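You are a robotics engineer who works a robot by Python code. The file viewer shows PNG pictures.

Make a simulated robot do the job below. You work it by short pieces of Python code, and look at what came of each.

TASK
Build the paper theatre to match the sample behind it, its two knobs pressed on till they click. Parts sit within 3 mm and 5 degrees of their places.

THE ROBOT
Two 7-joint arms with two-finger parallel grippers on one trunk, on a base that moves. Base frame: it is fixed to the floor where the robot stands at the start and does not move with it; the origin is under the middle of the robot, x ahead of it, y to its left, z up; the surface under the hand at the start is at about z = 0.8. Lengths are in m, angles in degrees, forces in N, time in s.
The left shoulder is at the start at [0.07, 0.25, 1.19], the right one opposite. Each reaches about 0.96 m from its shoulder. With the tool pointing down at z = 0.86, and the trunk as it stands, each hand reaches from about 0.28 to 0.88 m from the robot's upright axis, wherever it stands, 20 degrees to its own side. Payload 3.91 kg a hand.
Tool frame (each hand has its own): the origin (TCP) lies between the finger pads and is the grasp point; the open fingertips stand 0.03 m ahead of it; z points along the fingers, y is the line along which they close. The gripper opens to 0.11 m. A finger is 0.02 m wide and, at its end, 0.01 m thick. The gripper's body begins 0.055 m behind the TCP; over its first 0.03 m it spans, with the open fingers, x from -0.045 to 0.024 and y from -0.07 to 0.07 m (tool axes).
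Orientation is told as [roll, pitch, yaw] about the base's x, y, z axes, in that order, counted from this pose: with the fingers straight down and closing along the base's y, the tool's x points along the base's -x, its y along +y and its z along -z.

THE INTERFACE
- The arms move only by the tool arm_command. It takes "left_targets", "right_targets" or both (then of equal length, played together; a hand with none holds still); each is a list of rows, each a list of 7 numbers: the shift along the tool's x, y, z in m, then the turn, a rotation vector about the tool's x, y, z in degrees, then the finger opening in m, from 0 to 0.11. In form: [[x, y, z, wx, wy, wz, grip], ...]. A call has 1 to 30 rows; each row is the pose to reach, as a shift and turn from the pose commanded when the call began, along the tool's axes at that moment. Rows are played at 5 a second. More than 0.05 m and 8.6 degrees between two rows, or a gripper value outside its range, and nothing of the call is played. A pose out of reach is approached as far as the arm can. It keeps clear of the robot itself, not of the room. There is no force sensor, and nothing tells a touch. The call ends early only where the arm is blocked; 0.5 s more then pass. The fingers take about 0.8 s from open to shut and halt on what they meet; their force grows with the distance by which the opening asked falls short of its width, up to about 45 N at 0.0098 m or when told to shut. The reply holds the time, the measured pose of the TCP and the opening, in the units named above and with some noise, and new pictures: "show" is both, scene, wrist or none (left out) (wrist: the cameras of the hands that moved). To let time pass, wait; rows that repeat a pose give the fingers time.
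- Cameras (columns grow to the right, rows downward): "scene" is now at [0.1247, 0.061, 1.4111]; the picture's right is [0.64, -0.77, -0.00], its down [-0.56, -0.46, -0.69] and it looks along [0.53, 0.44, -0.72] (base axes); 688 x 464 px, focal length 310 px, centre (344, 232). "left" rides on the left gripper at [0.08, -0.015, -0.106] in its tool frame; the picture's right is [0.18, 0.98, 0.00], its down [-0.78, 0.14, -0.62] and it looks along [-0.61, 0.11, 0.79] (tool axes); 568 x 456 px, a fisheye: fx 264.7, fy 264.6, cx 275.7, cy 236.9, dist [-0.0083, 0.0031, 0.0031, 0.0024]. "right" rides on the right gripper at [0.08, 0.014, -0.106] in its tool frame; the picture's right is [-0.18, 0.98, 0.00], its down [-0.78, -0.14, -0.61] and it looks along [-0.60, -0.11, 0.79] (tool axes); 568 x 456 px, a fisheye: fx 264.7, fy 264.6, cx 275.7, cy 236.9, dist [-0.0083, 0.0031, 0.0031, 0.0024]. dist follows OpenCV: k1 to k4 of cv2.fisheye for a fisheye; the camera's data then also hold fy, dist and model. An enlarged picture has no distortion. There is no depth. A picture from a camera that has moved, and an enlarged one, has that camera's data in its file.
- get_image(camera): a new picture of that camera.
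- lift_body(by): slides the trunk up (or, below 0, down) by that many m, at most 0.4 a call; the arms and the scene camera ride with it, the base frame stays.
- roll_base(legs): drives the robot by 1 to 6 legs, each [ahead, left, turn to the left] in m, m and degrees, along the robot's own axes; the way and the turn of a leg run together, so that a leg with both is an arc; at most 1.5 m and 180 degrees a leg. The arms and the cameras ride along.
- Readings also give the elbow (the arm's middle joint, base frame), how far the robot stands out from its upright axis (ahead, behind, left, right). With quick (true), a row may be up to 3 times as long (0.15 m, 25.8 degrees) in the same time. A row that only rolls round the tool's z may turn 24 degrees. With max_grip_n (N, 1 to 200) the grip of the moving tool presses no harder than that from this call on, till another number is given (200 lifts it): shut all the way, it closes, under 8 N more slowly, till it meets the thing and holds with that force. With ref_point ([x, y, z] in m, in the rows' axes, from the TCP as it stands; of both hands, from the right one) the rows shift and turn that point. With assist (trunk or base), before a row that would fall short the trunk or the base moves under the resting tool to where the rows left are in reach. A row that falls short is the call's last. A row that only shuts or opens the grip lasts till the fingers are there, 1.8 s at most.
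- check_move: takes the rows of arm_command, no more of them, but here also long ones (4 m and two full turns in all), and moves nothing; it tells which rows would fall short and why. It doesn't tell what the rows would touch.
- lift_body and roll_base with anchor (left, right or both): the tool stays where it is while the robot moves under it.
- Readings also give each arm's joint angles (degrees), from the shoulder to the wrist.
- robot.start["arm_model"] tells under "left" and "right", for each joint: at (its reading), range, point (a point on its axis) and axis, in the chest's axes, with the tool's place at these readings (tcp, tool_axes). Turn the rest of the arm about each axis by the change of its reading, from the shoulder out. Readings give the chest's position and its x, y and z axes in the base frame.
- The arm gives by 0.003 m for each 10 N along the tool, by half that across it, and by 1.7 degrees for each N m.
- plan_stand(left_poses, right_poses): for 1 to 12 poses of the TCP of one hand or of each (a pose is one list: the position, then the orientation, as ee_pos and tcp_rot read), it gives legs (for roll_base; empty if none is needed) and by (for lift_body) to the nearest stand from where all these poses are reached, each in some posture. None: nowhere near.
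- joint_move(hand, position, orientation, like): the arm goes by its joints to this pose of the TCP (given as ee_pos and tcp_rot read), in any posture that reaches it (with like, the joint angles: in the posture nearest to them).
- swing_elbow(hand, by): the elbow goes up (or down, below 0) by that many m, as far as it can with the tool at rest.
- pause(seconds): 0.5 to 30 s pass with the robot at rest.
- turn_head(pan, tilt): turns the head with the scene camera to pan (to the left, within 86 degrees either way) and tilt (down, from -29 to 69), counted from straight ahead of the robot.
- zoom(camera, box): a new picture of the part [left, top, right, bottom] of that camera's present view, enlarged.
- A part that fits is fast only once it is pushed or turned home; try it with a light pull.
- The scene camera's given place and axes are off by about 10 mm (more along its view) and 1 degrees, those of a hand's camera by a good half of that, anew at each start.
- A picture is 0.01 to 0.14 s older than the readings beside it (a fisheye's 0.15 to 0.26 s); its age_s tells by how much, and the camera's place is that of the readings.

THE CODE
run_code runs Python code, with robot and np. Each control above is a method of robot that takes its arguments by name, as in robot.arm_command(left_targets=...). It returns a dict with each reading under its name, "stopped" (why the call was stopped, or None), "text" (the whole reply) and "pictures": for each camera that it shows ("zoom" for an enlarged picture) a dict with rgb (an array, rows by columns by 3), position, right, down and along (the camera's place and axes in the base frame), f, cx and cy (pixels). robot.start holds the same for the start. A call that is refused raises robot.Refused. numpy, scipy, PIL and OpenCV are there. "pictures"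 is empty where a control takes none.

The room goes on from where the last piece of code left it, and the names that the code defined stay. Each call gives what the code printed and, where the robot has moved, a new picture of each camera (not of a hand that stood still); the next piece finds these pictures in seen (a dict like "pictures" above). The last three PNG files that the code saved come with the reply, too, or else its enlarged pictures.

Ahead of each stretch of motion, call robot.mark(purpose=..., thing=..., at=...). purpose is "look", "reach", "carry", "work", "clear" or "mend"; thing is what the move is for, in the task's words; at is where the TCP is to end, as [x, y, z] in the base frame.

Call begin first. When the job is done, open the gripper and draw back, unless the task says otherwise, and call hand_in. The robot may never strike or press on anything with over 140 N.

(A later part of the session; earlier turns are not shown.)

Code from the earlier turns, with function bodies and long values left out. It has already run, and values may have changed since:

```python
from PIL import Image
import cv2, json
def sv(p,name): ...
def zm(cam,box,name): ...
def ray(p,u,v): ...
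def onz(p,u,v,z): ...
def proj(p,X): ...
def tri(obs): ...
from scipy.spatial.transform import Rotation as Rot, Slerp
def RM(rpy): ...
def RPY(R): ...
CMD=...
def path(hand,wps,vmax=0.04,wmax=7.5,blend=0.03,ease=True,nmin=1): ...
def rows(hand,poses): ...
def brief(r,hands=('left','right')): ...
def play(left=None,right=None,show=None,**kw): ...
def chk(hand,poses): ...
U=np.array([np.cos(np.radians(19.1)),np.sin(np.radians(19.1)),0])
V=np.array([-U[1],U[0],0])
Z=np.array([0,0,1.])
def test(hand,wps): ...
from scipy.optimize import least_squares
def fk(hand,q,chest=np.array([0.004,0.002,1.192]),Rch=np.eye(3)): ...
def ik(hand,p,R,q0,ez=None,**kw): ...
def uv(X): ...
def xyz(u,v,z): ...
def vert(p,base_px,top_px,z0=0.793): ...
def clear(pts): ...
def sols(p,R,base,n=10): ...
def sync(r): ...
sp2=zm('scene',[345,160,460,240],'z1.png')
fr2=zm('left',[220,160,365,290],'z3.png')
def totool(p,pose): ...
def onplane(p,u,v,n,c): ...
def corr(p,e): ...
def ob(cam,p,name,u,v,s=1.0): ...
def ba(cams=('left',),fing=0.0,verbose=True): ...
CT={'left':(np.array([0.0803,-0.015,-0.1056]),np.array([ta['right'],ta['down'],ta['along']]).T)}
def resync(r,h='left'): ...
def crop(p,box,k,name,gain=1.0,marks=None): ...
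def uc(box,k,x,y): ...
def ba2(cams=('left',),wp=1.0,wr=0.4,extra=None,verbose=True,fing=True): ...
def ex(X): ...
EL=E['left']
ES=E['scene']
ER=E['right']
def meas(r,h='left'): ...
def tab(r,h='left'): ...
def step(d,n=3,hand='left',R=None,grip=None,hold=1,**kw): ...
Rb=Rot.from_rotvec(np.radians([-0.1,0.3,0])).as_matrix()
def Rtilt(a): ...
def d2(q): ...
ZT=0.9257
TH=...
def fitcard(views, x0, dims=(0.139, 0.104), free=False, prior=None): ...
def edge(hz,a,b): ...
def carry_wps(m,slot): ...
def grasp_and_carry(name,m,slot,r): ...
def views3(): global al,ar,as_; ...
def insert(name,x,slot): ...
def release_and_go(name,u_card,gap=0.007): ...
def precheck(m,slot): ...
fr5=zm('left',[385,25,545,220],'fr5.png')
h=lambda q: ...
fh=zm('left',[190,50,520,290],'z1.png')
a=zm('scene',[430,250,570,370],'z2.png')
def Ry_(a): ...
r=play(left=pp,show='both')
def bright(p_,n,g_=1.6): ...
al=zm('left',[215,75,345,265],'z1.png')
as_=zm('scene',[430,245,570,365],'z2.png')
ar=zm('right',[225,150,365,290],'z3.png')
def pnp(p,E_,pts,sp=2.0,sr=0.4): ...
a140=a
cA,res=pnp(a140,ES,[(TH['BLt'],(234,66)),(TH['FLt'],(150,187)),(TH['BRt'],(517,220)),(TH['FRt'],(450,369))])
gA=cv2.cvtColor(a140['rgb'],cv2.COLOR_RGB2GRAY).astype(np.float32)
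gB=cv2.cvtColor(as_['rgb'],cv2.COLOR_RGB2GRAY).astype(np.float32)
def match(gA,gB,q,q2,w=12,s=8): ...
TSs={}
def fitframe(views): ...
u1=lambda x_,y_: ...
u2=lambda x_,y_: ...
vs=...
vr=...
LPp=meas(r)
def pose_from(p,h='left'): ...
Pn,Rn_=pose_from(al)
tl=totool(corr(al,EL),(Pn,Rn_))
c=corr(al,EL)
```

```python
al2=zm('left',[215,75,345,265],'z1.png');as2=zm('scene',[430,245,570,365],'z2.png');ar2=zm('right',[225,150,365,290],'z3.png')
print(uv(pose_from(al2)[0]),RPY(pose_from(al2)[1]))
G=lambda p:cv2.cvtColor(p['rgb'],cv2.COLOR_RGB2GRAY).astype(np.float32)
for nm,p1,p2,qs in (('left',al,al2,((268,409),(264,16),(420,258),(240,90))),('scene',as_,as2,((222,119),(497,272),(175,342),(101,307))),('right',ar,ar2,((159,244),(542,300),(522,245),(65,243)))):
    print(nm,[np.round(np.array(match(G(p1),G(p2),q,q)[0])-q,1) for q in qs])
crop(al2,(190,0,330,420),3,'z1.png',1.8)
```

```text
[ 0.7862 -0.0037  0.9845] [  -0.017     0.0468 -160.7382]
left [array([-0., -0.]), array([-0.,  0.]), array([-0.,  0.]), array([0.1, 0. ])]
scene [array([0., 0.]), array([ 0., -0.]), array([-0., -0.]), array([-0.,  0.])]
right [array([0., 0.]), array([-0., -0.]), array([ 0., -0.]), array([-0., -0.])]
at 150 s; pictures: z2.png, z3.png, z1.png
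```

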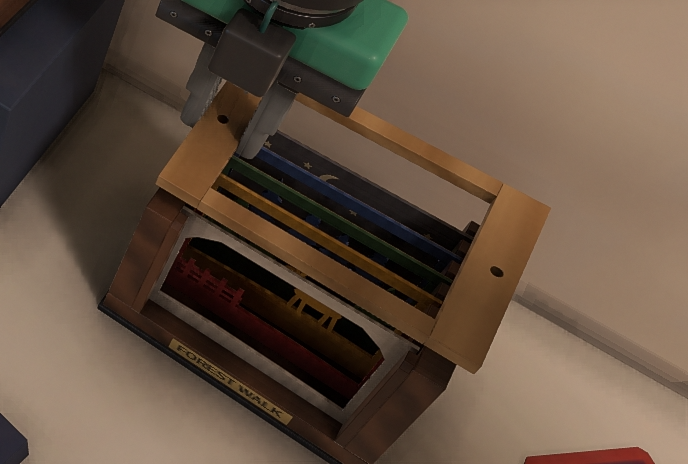

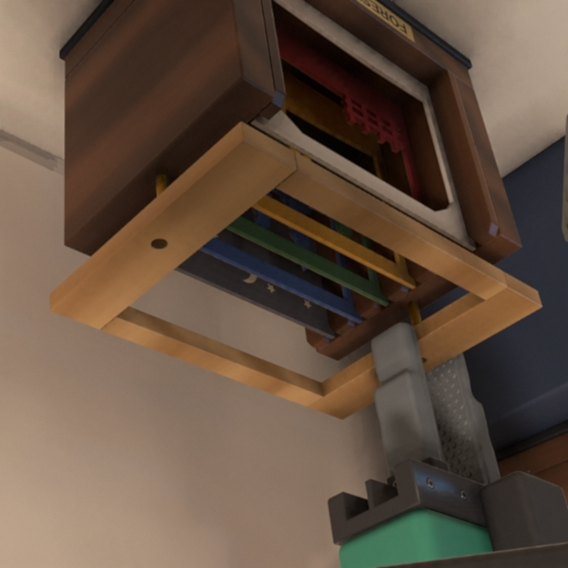

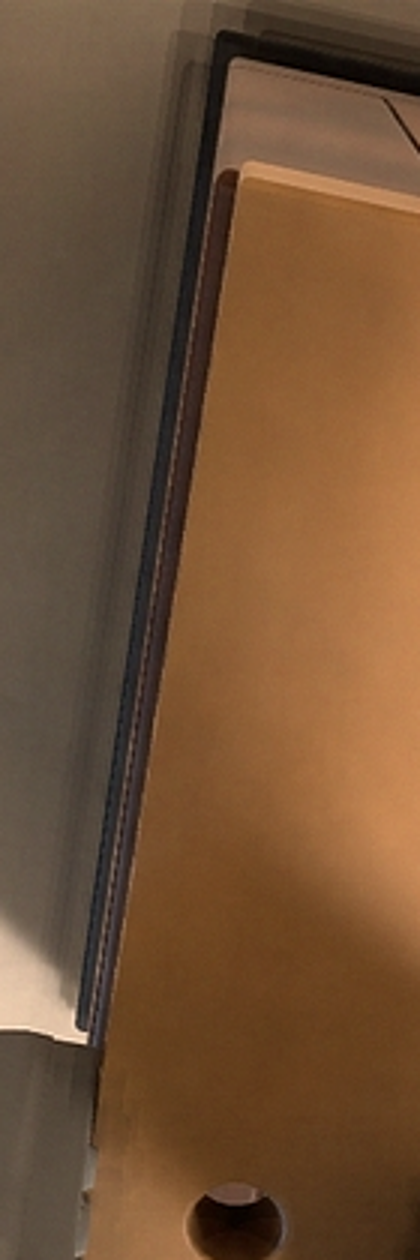

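```python
p0,R0_,_=CMD['left'];cor=-U*0.0017+V*0.0024
r=play(left=[(p0+cor*f-Z*dz,R0_,0.0) for f,dz in ((0.7,0.001),(1,0.003),(1,0.006),(1,0.009),(1,0.012),(1,0.013),(1,0.013))],show='both');tab(r)
al=zm('left',[215,75,345,265],'z1.png');bright(al,'z1.png');print(uv(pose_from(al)[0]),RPY(pose_from(al)[1]))
as_=zm('scene',[430,245,570,365],'z2.png');bright(as_,'z2.png')
ar=zm('right',[225,150,365,290],'z3.png');bright(ar,'z3.png')
```

```text
t 151.6 stopped None
left [0.7418 0.2579 0.9716] [0.1, 0.3, -160.6] gap 0.0249 | err mm [ 1.9 -0.2  2.6] deg [ 0.11 -0.62  0.3 ] 
   j [65.4, 24.1, -78.0, 79.6, 67.4, -86.9, -126.3] elbow [0.4184, 0.4487, 1.1911]
base [0.1641, -0.0595, 19.1] chest [0.1694, -0.0582, 1.3396]
uvz [0.7854 0.001  0.9716] lean u,v deg [ 0.3 -0.1] yaw -160.6 elbow [0.5422 0.2871 1.1911]
[ 0.7841 -0.0003  0.9724] [   0.1188    0.2001 -160.6584]
at 152 s; pictures: scene, left, z1.png, z2.png, z3.png
```

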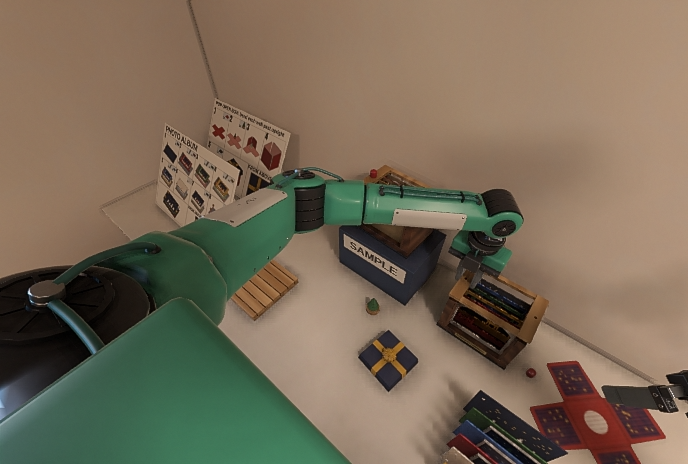

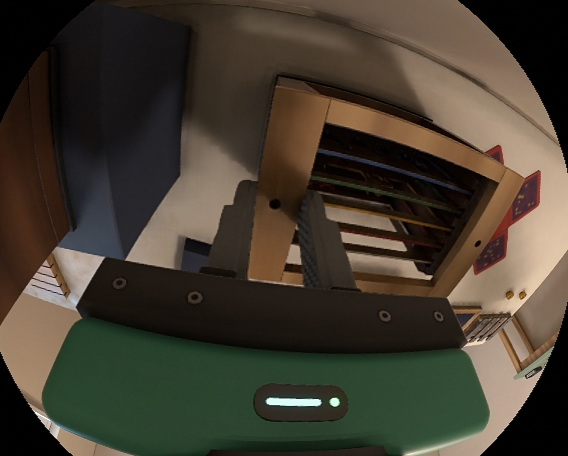

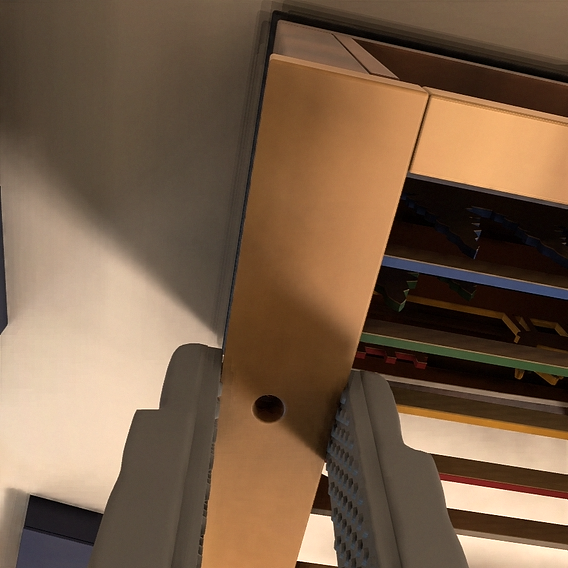

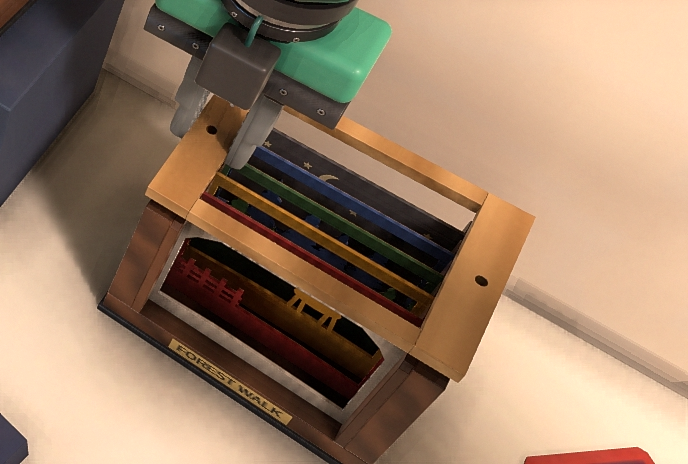

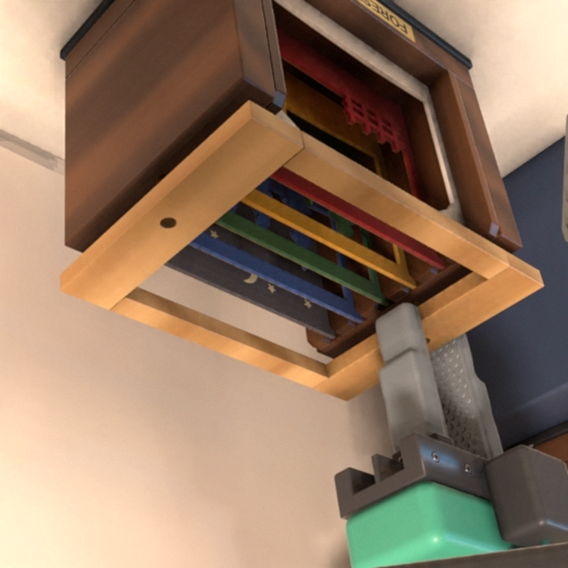

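```python
gB=G(as_);TS3={k:match(gA,gB,q,TSs[k])[0] for k,q in zip(['s%d'%i for i in range(6)],((103,287),(178,322),(293,399),(230,360),(340,425),(141,287)))}
xf=fitframe([(as_,ES,TS3,dict(hL=(211.5,130),hR=(481.5,281),FL=(146,189),BR=(535,218))),(ar,ER,dict(BRt=(64.5,244),FLt=(522,246),FRt=(242,78)),dict(hR=(168.5,223),BR=(60,289),FL=(544,286),BL=(346,401)))])
if np.hypot(xf[0]-786.3,xf[1]+76.8)<1.6:
    p0,R0_,_=CMD['left']
    r=play(left=[(p0-Z*dz,R0_,0.0) for dz in (0.003,0.007,0.011,0.014,0.0155,0.0155)],show='both');tab(r)
    al=zm('left',[215,75,345,265],'z1.png');bright(al,'z1.png');print(uv(pose_from(al)[0]),RPY(pose_from(al)[1]))
    as_=zm('scene',[430,245,570,365],'z2.png');bright(as_,'z2.png')
    ar=zm('right',[225,150,365,290],'z3.png');bright(ar,'z3.png')
```

```text
centre [785.4 -75.7 949.6] rot [-0.38 -0.    0.02] w,l [124.9 180.9] rms 0.62 sd [0.45 0.33 0.54 0.19 0.29 0.19]
hole-pin L [-0.9  1.  23.4] R [-0.9  1.  24.4]
  cam [ 0.15 -1.39 -1.32 -0.09 -0.04 -0.03]
  cam [ 0.52 -2.27 -0.79  0.01  0.11  0.12]
t 152.9 stopped None
left [0.7415 0.2568 0.9586] [0.1, 0.0, -160.9] gap 0.0249 | err mm [ 1.6 -1.3  5.1] deg [ 0.01 -0.33  0.  ] 
   j [65.2, 23.7, -79.5, 78.3, 67.6, -85.3, -126.7] elbow [0.4219, 0.4467, 1.1889]
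base [0.164, -0.0595, 19.1] chest [0.169, -0.0585, 1.3395]
uvz [0.7847 0.     0.9586] lean u,v deg [-0.  -0.1] yaw -160.9 elbow [0.5448 0.2841 1.1889]
[ 0.7843 -0.0003  0.9599] [   0.0153   -0.0328 -160.7508]
at 153 s; pictures: scene, left, z1.png, z2.png, z3.png
```

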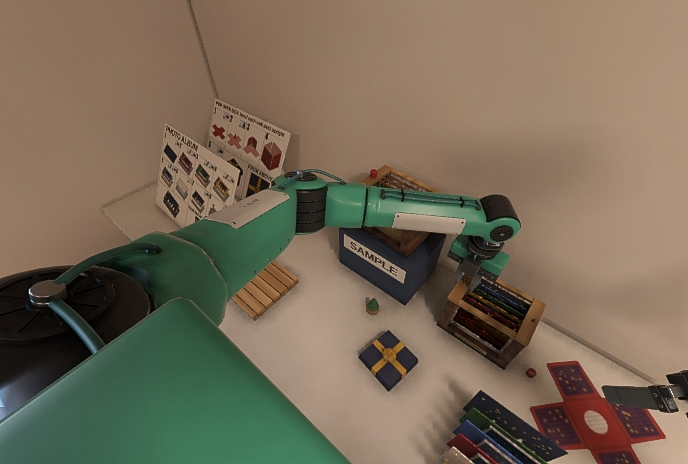

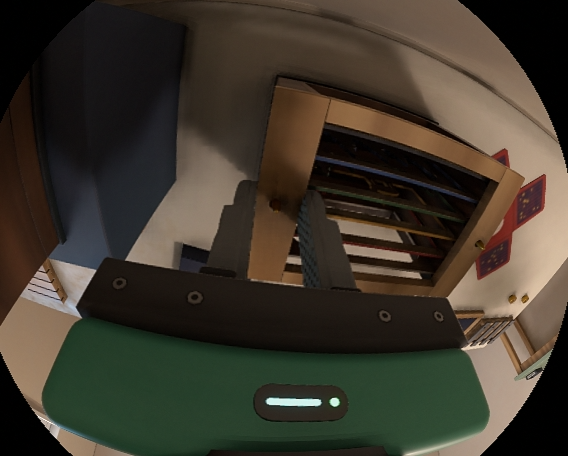

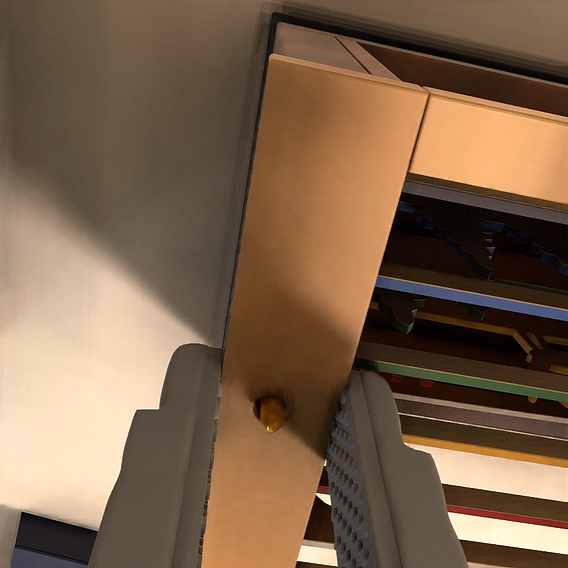

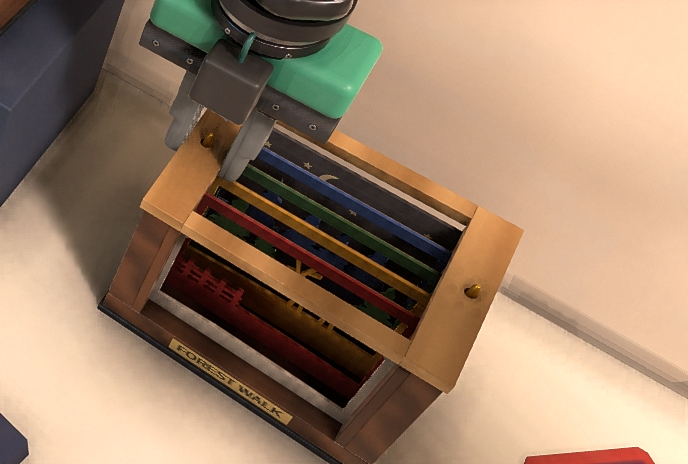

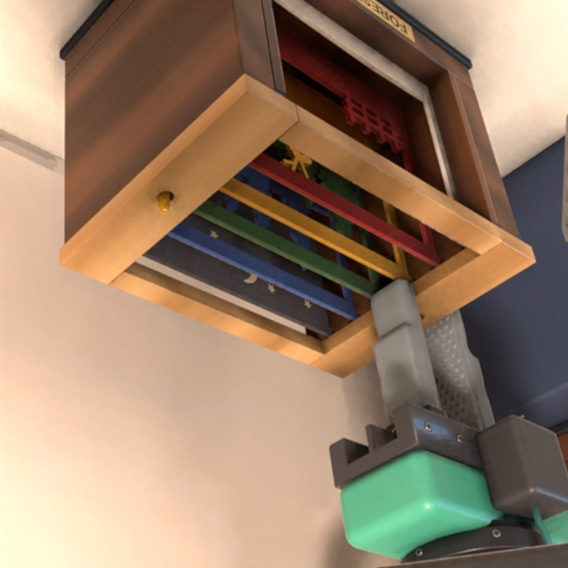

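```python
ks=zm('scene',[474,334,589,411],'z1.png');kr=zm('right',[198,68,294,164],'z2.png')
crop(ks,(280,170,410,290),6,'z1.png',1.6);crop(kr,(220,210,350,350),6,'z2.png',1.3)
crop(sp2,(440,190,550,290),7,'z3.png',1.6)
```

```text
at 153 s; pictures: z1.png, z2.png, z3.png
```

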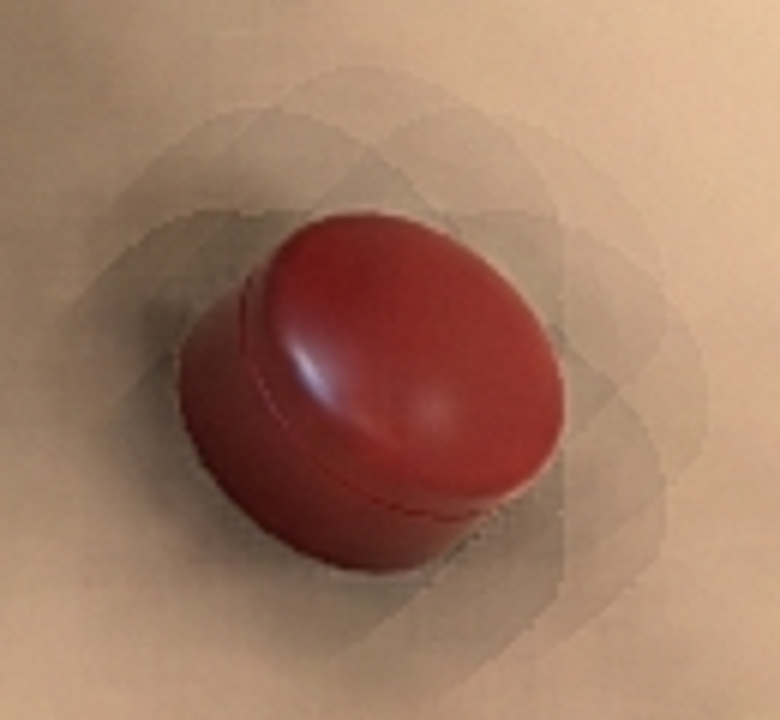

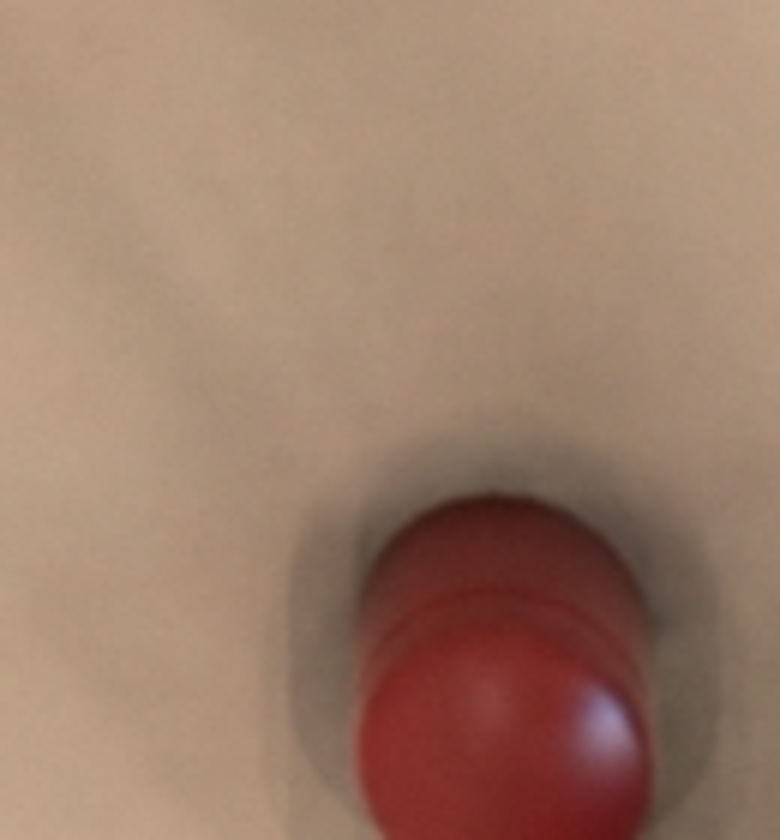

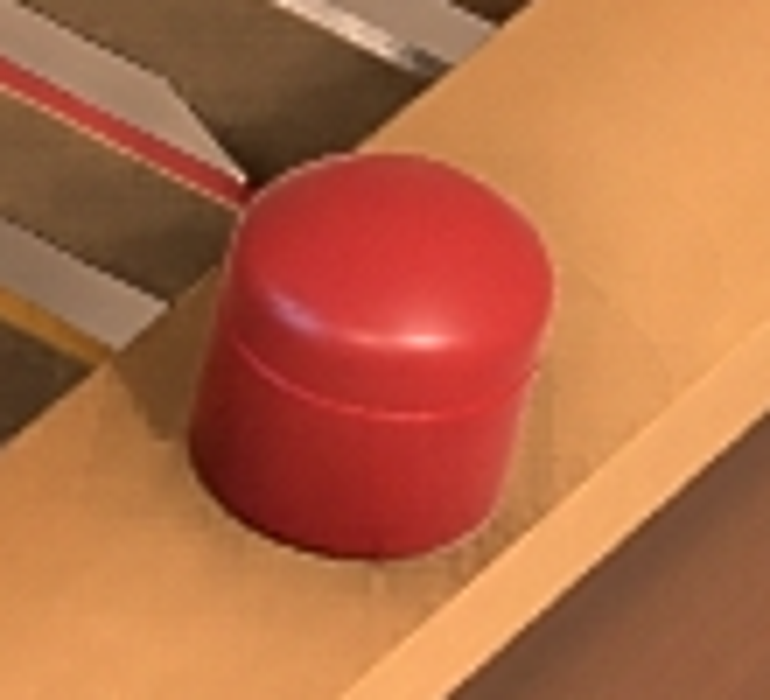

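```python
def redmask(p,seed,thr=0.5):
    I=cv2.GaussianBlur(p['rgb'],(0,0),0.7).astype(np.float32)+1e-3
    ratio=np.maximum(I[...,1],0)/I[...,0];br=I[...,2]/I[...,1]
    M=((ratio<thr)&(br>0.72)).astype(np.uint8)
    M=cv2.morphologyEx(M,cv2.MORPH_OPEN,np.ones((3,3),np.uint8));n,L=cv2.connectedComponents(M)
    k=L[int(seed[1]),int(seed[0])]
    if k==0:
        ys,xs=np.nonzero(M);j=np.argmin((xs-seed[0])**2+(ys-seed[1])**2);k=L[ys[j],xs[j]]
    ys,xs=np.nonzero(L==k);return np.stack([xs,ys],1).astype(float)
AN=np.linspace(0,2*np.pi,48,endpoint=False);DIRS=np.stack([np.cos(AN),np.sin(AN)],1)
def knobpts(B,r_,h1,h2,ax=Z):
    e1=np.cross(ax,U);e1/=np.linalg.norm(e1);e2=np.cross(ax,e1);ring=np.cos(AN)[:,None]*e1+np.sin(AN)[:,None]*e2
    return np.concatenate([B+ring*r_]+[B+ring*r_*np.cos(t)+ax*(h1+(h2-h1)*np.sin(t)) for t in np.linspace(0,np.pi/2,7)])
def supp(P_): return (P_@DIRS.T).max(0)
def kres(c,M,B,dims): return supp(proj(c,knobpts(B,*dims)))-(supp(M)+0.5)
kviews={'R':[(corr(ks,ES),redmask(ks,(345,232))),(corr(kr,ER),redmask(kr,(304,330)))],
        'L':[(corr(fr2,EL),redmask(fr2,(475,160))),(corr(fr5,EL),redmask(fr5,(228,290))),(corr(fh,EL),redmask(fh,(85,198)))]}
def f(x):
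    res=[];i=0
    for k in 'RL':
        for c,M in kviews[k]:
            res+=list(kres(c,M,xyz(x[3+2*i]/1000,x[4+2*i]/1000,0.80),x[:3]/1000));i+=1
    return np.array(res)
s_=least_squares(f,[9,15,20,762,-217,762,-217,677,583,677,583,677,583]);print(s_.x.round(1),np.sqrt(np.mean(s_.fun**2)))
# sample knob, for the height
Ms=redmask(sp2,(492,240));cs2=corr(sp2,ES)
s2=least_squares(lambda x:kres(cs2,Ms,xyz(x[3]/1000,x[4]/1000,1.082),x[:3]/1000),[9,15,20,815,155]);print(s2.x.round(1),np.sqrt(np.mean(s2.fun**2)))
```

```text
[   8.2   15.2   15.9  752.5 -215.4  756.4 -217.6  676.3  583.7  678.6  583.8  677.6  583. ] 0.8828414742203683
[  8.6  14.7  15.6 812.  152.5] 1.104805444043333
at 153 s; pictures: none, as the robot has not moved
```

```python
def Rk_(yaw,t): return Rot.from_rotvec(U*np.radians(t)).as_matrix()@Rb@RM([0,0,yaw])
Rk=Rk_(-70.9,12);ZK=np.array(xyz(0,np.sin(np.radians(12)),-np.cos(np.radians(12))))
KL=xyz(0.6775,0.5835,0.809);gK=KL-ZK*0.026;print(uv(gK),'tip',uv(gK+ZK*0.03))
p0,R0_,_=CMD['left'];a_=uv(p0)
robot.mark(purpose='clear',thing='top frame of the paper theatre',at=list(p0+Z*0.04))
r=play(left=[(p0,R0_,0.038),(p0+Z*0.008,R0_,0.038),(p0+Z*0.022,R0_,0.038),(p0+Z*0.04,R0_,0.038)])
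robot.mark(purpose='reach',thing='left knob',at=list(gK))
pp=path('left',[(xyz(0.63,0.02,1.0),Rk_(-145,0),0.038),(xyz(0.585,0.28,0.97),Rk_(-100,4),0.038),(xyz(0.65,0.44,0.91),Rk_(-73,11),0.038),(xyz(0.688,0.52,0.872),Rk,0.038),(gK+Z*0.028-U*0.001,Rk,0.038)],vmax=0.04,blend=0.04)
pp+=[pp[-1]];print(len(pp));rr=chk('left',pp);assert 'every row' in rr['text']
r=play(left=pp,show='both');tab(r)
kh=zm('left',[225,110,335,250],'z1.png');bright(kh,'z1.png');print(uv(pose_from(kh)[0]),RPY(pose_from(kh)[1]))
a=zm('scene',[430,250,570,370],'z2.png');bright(a,'z2.png');aF=a
a=zm('scene',[170,120,350,270],'z3.png');bright(a,'z3.png',1.3)
```

```text
[0.6775 0.5781 0.8344] tip [0.6775 0.5843 0.8051]
t 154.7 stopped None
left [0.7412 0.2588 0.9976] [0.0, 0.0, -160.7] gap 0.0377 | err mm [1.3 0.7 4.1] deg [ 0.1 -0.3  0.2] 
   j [67.6, 24.7, -78.0, 81.2, 69.4, -88.8, -125.6] elbow [0.4229, 0.4567, 1.2037]
base [0.164, -0.0595, 19.1] chest [0.1687, -0.0584, 1.3394]
22
every row is in reach
t 159.9 stopped None
left [0.4511 0.7671 0.8638] [0.2, 12.0, -71.0] gap 0.0377 | err mm [ 1.  -0.5  1.4] deg [ 0.16 -0.48 -0.21] 
   j [45.7, 64.6, -68.9, 62.7, 69.3, -63.8, -88.1] elbow [0.1629, 0.5814, 1.2152]
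base [0.164, -0.0595, 19.1] chest [0.1682, -0.0569, 1.3412]
uvz [0.6773 0.5773 0.8638] lean u,v deg [ 0.22 11.91] yaw -71.0 elbow [0.3442 0.4961 1.2152]
[0.6777 0.5768 0.865 ] [  0.2344  11.8639 -70.9617]
at 160 s; pictures: scene, left, z1.png, z2.png, z3.png
```

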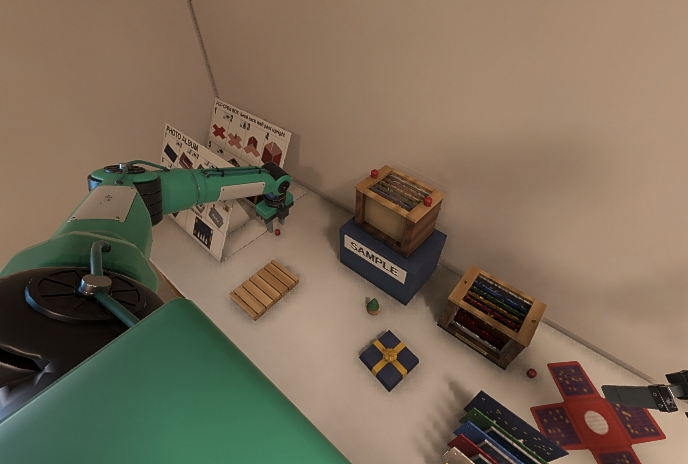

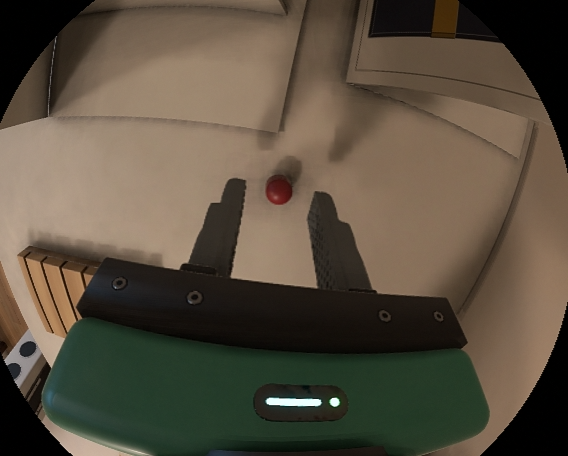

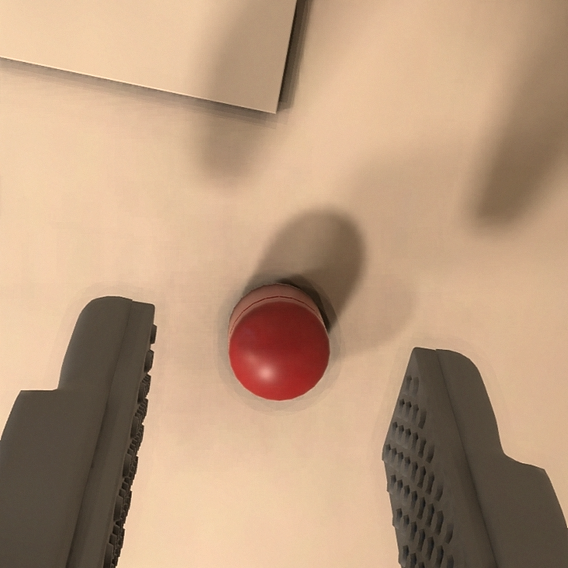

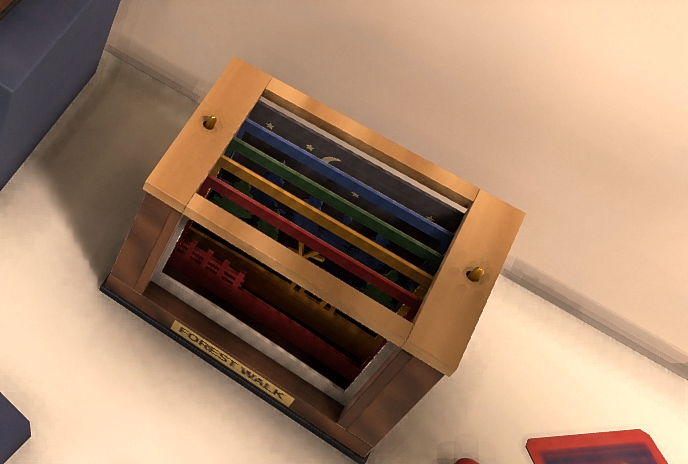

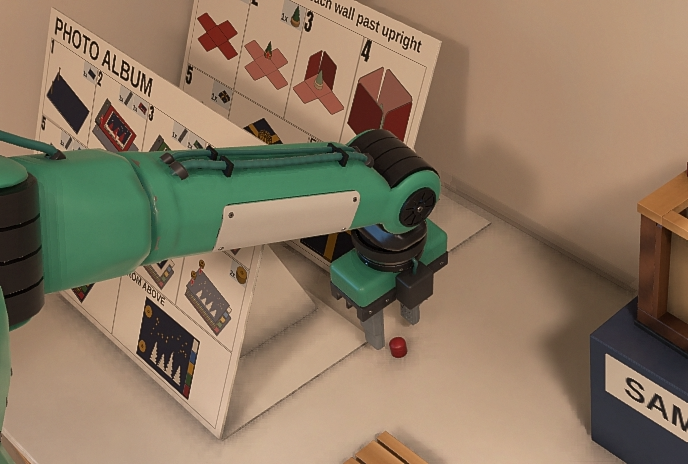

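```python
ck=corr(kh,EL)
def ext(c,B,dims,ax=Z):
    q=proj(c,knobpts(B,*dims,ax));return np.array([q[:,0].min(),q[:,0].max(),q[:,1].min(),q[:,1].max()])
for dims in ((0.0085,0.013,0.017),(0.0085,0.015,0.016)):
    s_=least_squares(lambda x:ext(ck,xyz(x[0]/1000,x[1]/1000,0.80),(x[2]/1000,dims[1]*x[3],dims[2]*x[3]))-[229,330,283.5,400],[677,583,8.5,1]);print(s_.x.round(2),s_.fun.round(1))
KLm=xyz(s_.x[0]/1000,s_.x[1]/1000,0.809)
pinR_ref=zm('right',[270,175,366,271],'z1.png');bright(pinR_ref,'z1.png',1.3)
pinS_ref=zm('scene',[425,250,540,327],'z2.png');bright(pinS_ref,'z2.png')
crop(kh,(200,260,360,420),5,'z3.png',2.0)
```

```text
[679.46 582.27   8.93   1.06] [ 0. -0.  0.  0.]
[679.45 582.28   8.91   0.94] [-0.  0.  0. -0.]
at 160 s; pictures: z1.png, z2.png, z3.png
```

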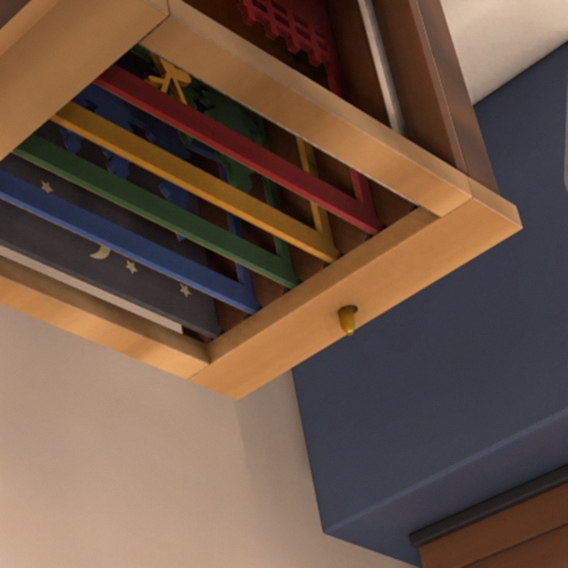

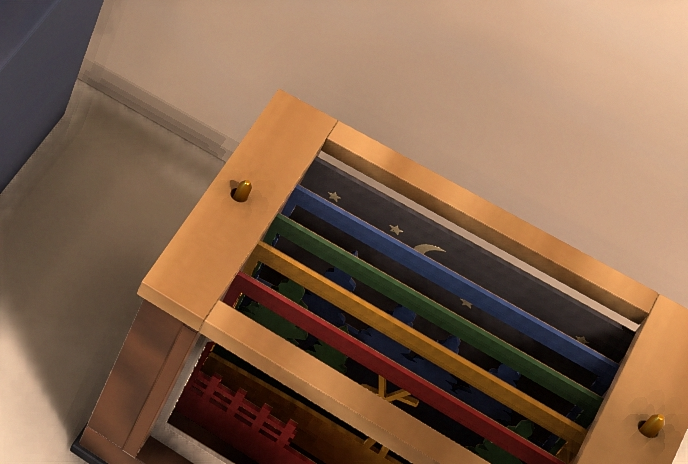

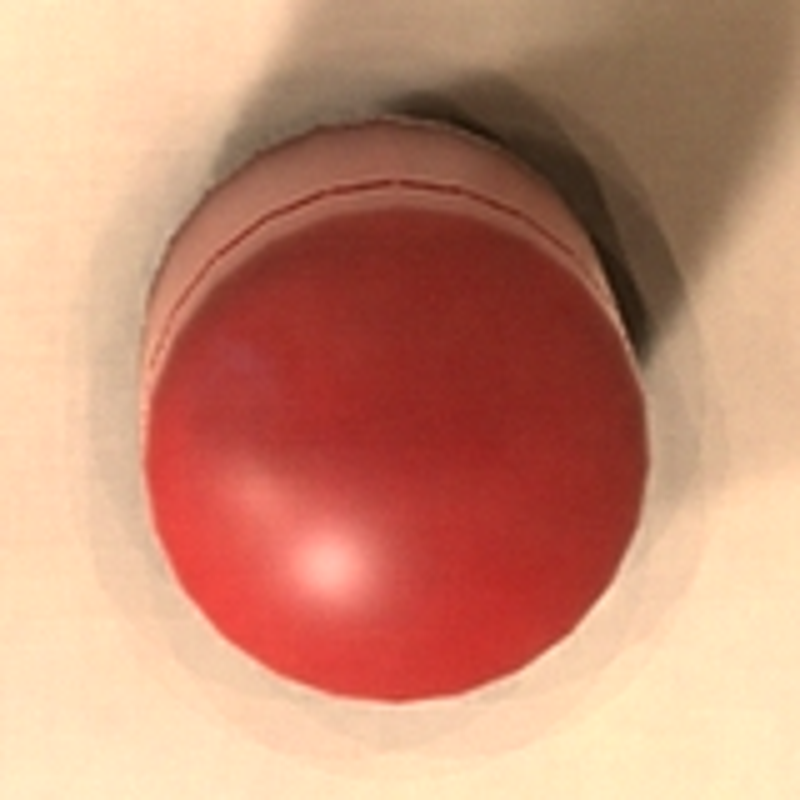

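```python
KD=(0.009,0.0138,0.018)
gK=KLm-ZK*0.026;P,R=pose_from(kh);p0,R0_,_=CMD['left'];d=gK-P;dh=d*np.array([1,1,0]);print(uv(d))
robot.mark(purpose='reach',thing='left knob',at=list(gK))
pp=[(p0+dh+Z*d[2]*f,R0_,gq) for f,gq in ((0.25,0.036),(0.6,0.032),(0.88,0.028),(1.0,0.028),(1.0,0.028))]
r=play(left=pp);tab(r)
Pz=pose_from(robot.get_image(camera='left')['pictures']['left'])[0];print('off',(uv(Pz-gK)*1000).round(1))
if abs(Pz[2]-gK[2])<0.002 and np.linalg.norm((Pz-gK)[:2])<0.003:
    r=play(left=[(CMD['left'][0],R0_,0.0)]*2,show='both');tab(r)
    kg=zm('left',[235,145,331,241],'z1.png');bright(kg,'z1.png',1.8);print(uv(pose_from(kg)[0]))
```

```text
[ 0.0018  0.0001 -0.0306]
t 161.1 stopped None
left [0.4538 0.7676 0.8331] [0.1, 11.8, -71.1] gap 0.0279 | err mm [ 2.1 -0.7  1.2] deg [-0.06 -0.45 -0.29] 
   j [45.6, 61.3, -71.2, 57.5, 70.3, -60.7, -89.5] elbow [0.1811, 0.5733, 1.1997]
base [0.164, -0.0595, 19.1] chest [0.1684, -0.057, 1.3411]
uvz [0.68   0.5769 0.8331] lean u,v deg [ 0.14 11.72] yaw -71.1 elbow [0.3587 0.4825 1.1997]
off [ 1.5 -0.6 -1.9]
t 161.9 stopped None
left [0.4539 0.7666 0.8332] [0.1, 11.8, -71.1] gap 0.0167 | err mm [ 2.2 -1.7  1.3] deg [-0.06 -0.45 -0.29] 
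   j [45.5, 61.4, -71.1, 57.7, 70.3, -60.8, -89.5] elbow [0.1811, 0.5733, 1.1997]
base [0.164, -0.0595, 19.1] chest [0.1683, -0.0569, 1.3411]
uvz [0.6798 0.5759 0.8332] lean u,v deg [ 0.14 11.72] yaw -71.1 elbow [0.3587 0.4825 1.1997]
[0.6804 0.5758 0.8329]
at 162 s; pictures: scene, left, z1.png
```

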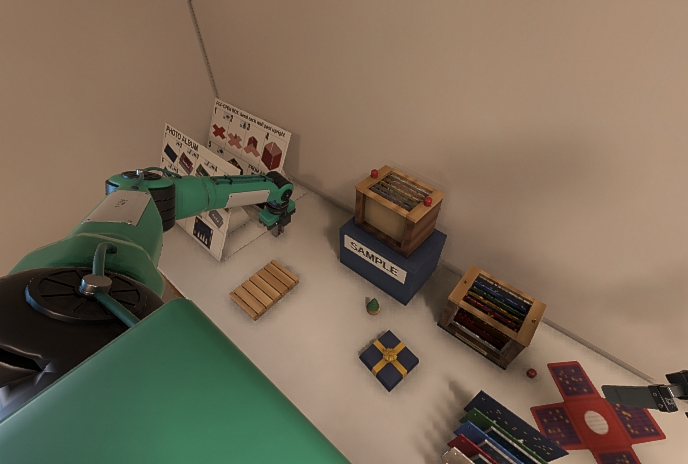

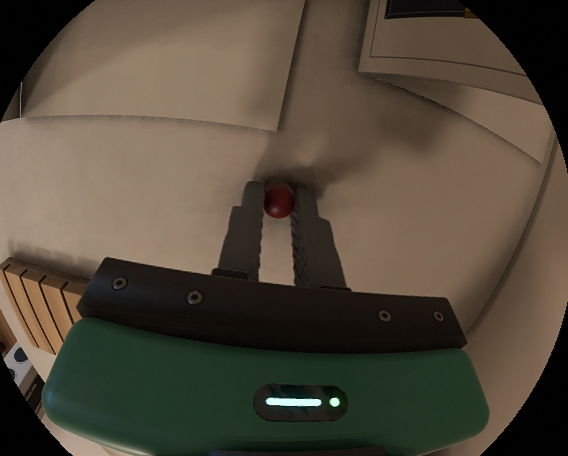

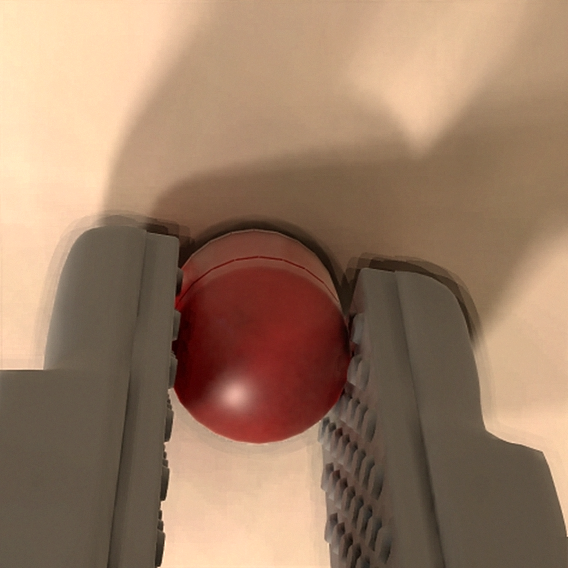

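```python
Pg,Rg=pose_from(kg);c=corr(kg,EL)
s_=least_squares(lambda x:ext(c,xyz(x[0]/1000,x[1]/1000,0.80),KD)-[172,349,229,443],[679,582]);print(s_.x.round(2),s_.fun.round(1))
Bt=Rg.T@(xyz(s_.x[0]/1000,s_.x[1]/1000,0.80)-Pg);At=Rg.T@Z;print('knob bottom in tool',Bt,At)
off=uv(Rg@Bt)
hov=xyz(0.7863-off[0]-0.0015,0.0027-off[1]+0.001,0.949-off[2]-0.002)
robot.mark(purpose='carry',thing='left knob',at=list(hov-Z*0.012))
p0=CMD['left'][0];h_=uv(hov)
pp=path('left',[(p0+Z*0.03,Rk,0),(xyz(0.685,0.52,0.875),Rk,0),(xyz(0.65,0.44,0.92),Rk,0),(xyz(0.585,0.28,0.98),Rk,0),(xyz(0.62,0.04,1.0),Rk,0),(xyz(0.70,h_[1],1.0),Rk,0),(xyz(h_[0],h_[1],0.998),Rk,0),(hov,Rk,0)],vmax=0.036,blend=0.04)
pp+=[pp[-1]];print(len(pp));rr=chk('left',pp);assert 'every row' in rr['text']
r=play(left=pp,show='both');tab(r)
kl=zm('left',[205,95,365,275],'z1.png');bright(kl,'z1.png',1.8);print(uv(pose_from(kl)[0]),RPY(pose_from(kl)[1]))
kr=zm('right',[270,175,366,271],'z2.png');bright(kr,'z2.png',1.3)
ks=zm('scene',[425,250,540,327],'z3.png');bright(ks,'z3.png')
```

```text
[679.89 583.97] [-4.6  4.6 -0.8  1.1]
knob bottom in tool [ 0.0014 -0.0005  0.0339] [ 0.2033  0.001  -0.9791]
25
every row is in reach
t 167.9 stopped None
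left [0.7457 0.2524 0.9837] [0.1, 11.9, -71.1] gap 0.0167 | err mm [ 2.2 -0.3  3.8] deg [ 0.03 -0.42 -0.29] 
   j [68.0, 18.9, -80.8, 76.5, 62.5, -96.4, -34.0] elbow [0.4462, 0.424, 1.2003]
base [0.164, -0.0595, 19.1] chest [0.169, -0.0588, 1.3393]
uvz [ 0.7872 -0.0055  0.9837] lean u,v deg [ 0.14 11.81] yaw -71.1 elbow [0.5604 0.2547 1.2003]
[ 0.7879 -0.0063  0.9838] [  0.0773  11.6722 -71.0093]
at 168 s; pictures: scene, left, z1.png, z2.png, z3.png
```

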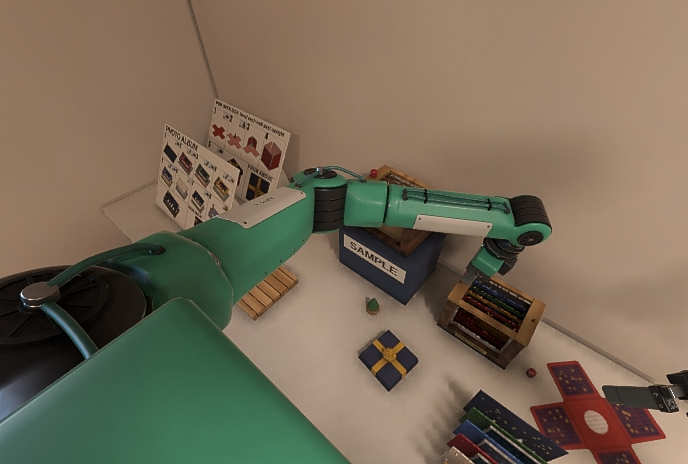

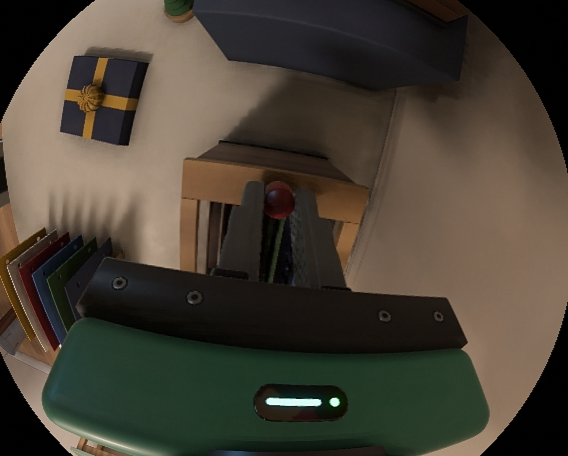

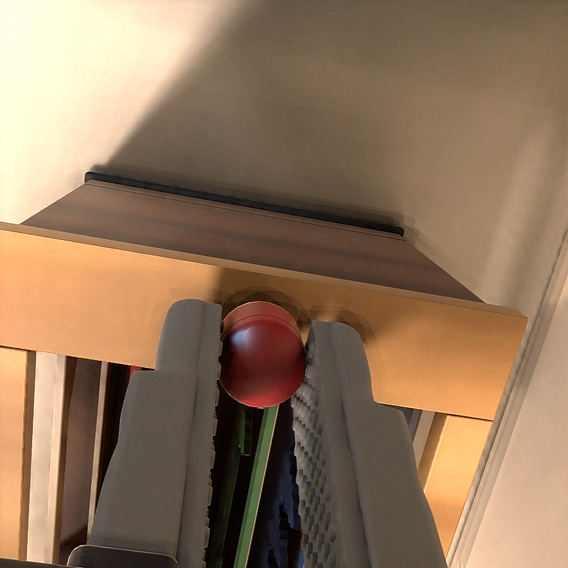

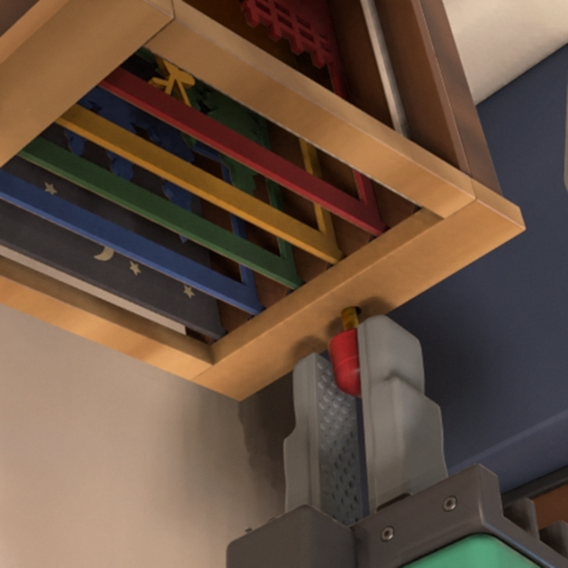

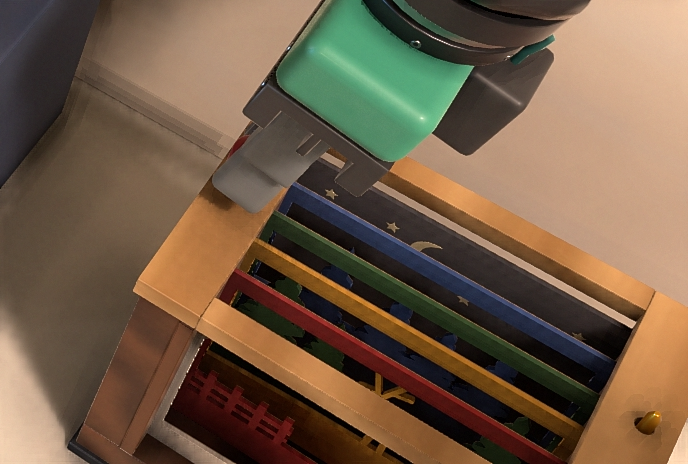

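```python
kw_=zm('left',[175,130,380,235],'z1.png');crop(kw_,(0,130,568,440),2,'z1.png',1.8)
crop(pinS_ref,(120,70,360,330),4,'z2.png',1.6)
A=np.concatenate([pinR_ref['rgb'][270:410,280:420],kr['rgb'][270:410,280:420]],1)
Image.fromarray(np.clip(A*1.5,0,255).astype(np.uint8)).resize((1120,560),Image.BICUBIC).save('z3.png')
print([np.round(np.array(match(G(pinR_ref),G(kr),q,q)[0])-q,1) for q in ((520,220),(440,210),(210,360),(100,252))])
```

```text
[array([3.1, 1.1]), array([3.3, 1.2]), array([3.3, 1. ]), array([3.8, 1.4])]
at 168 s; pictures: z1.png, z2.png, z3.png
```

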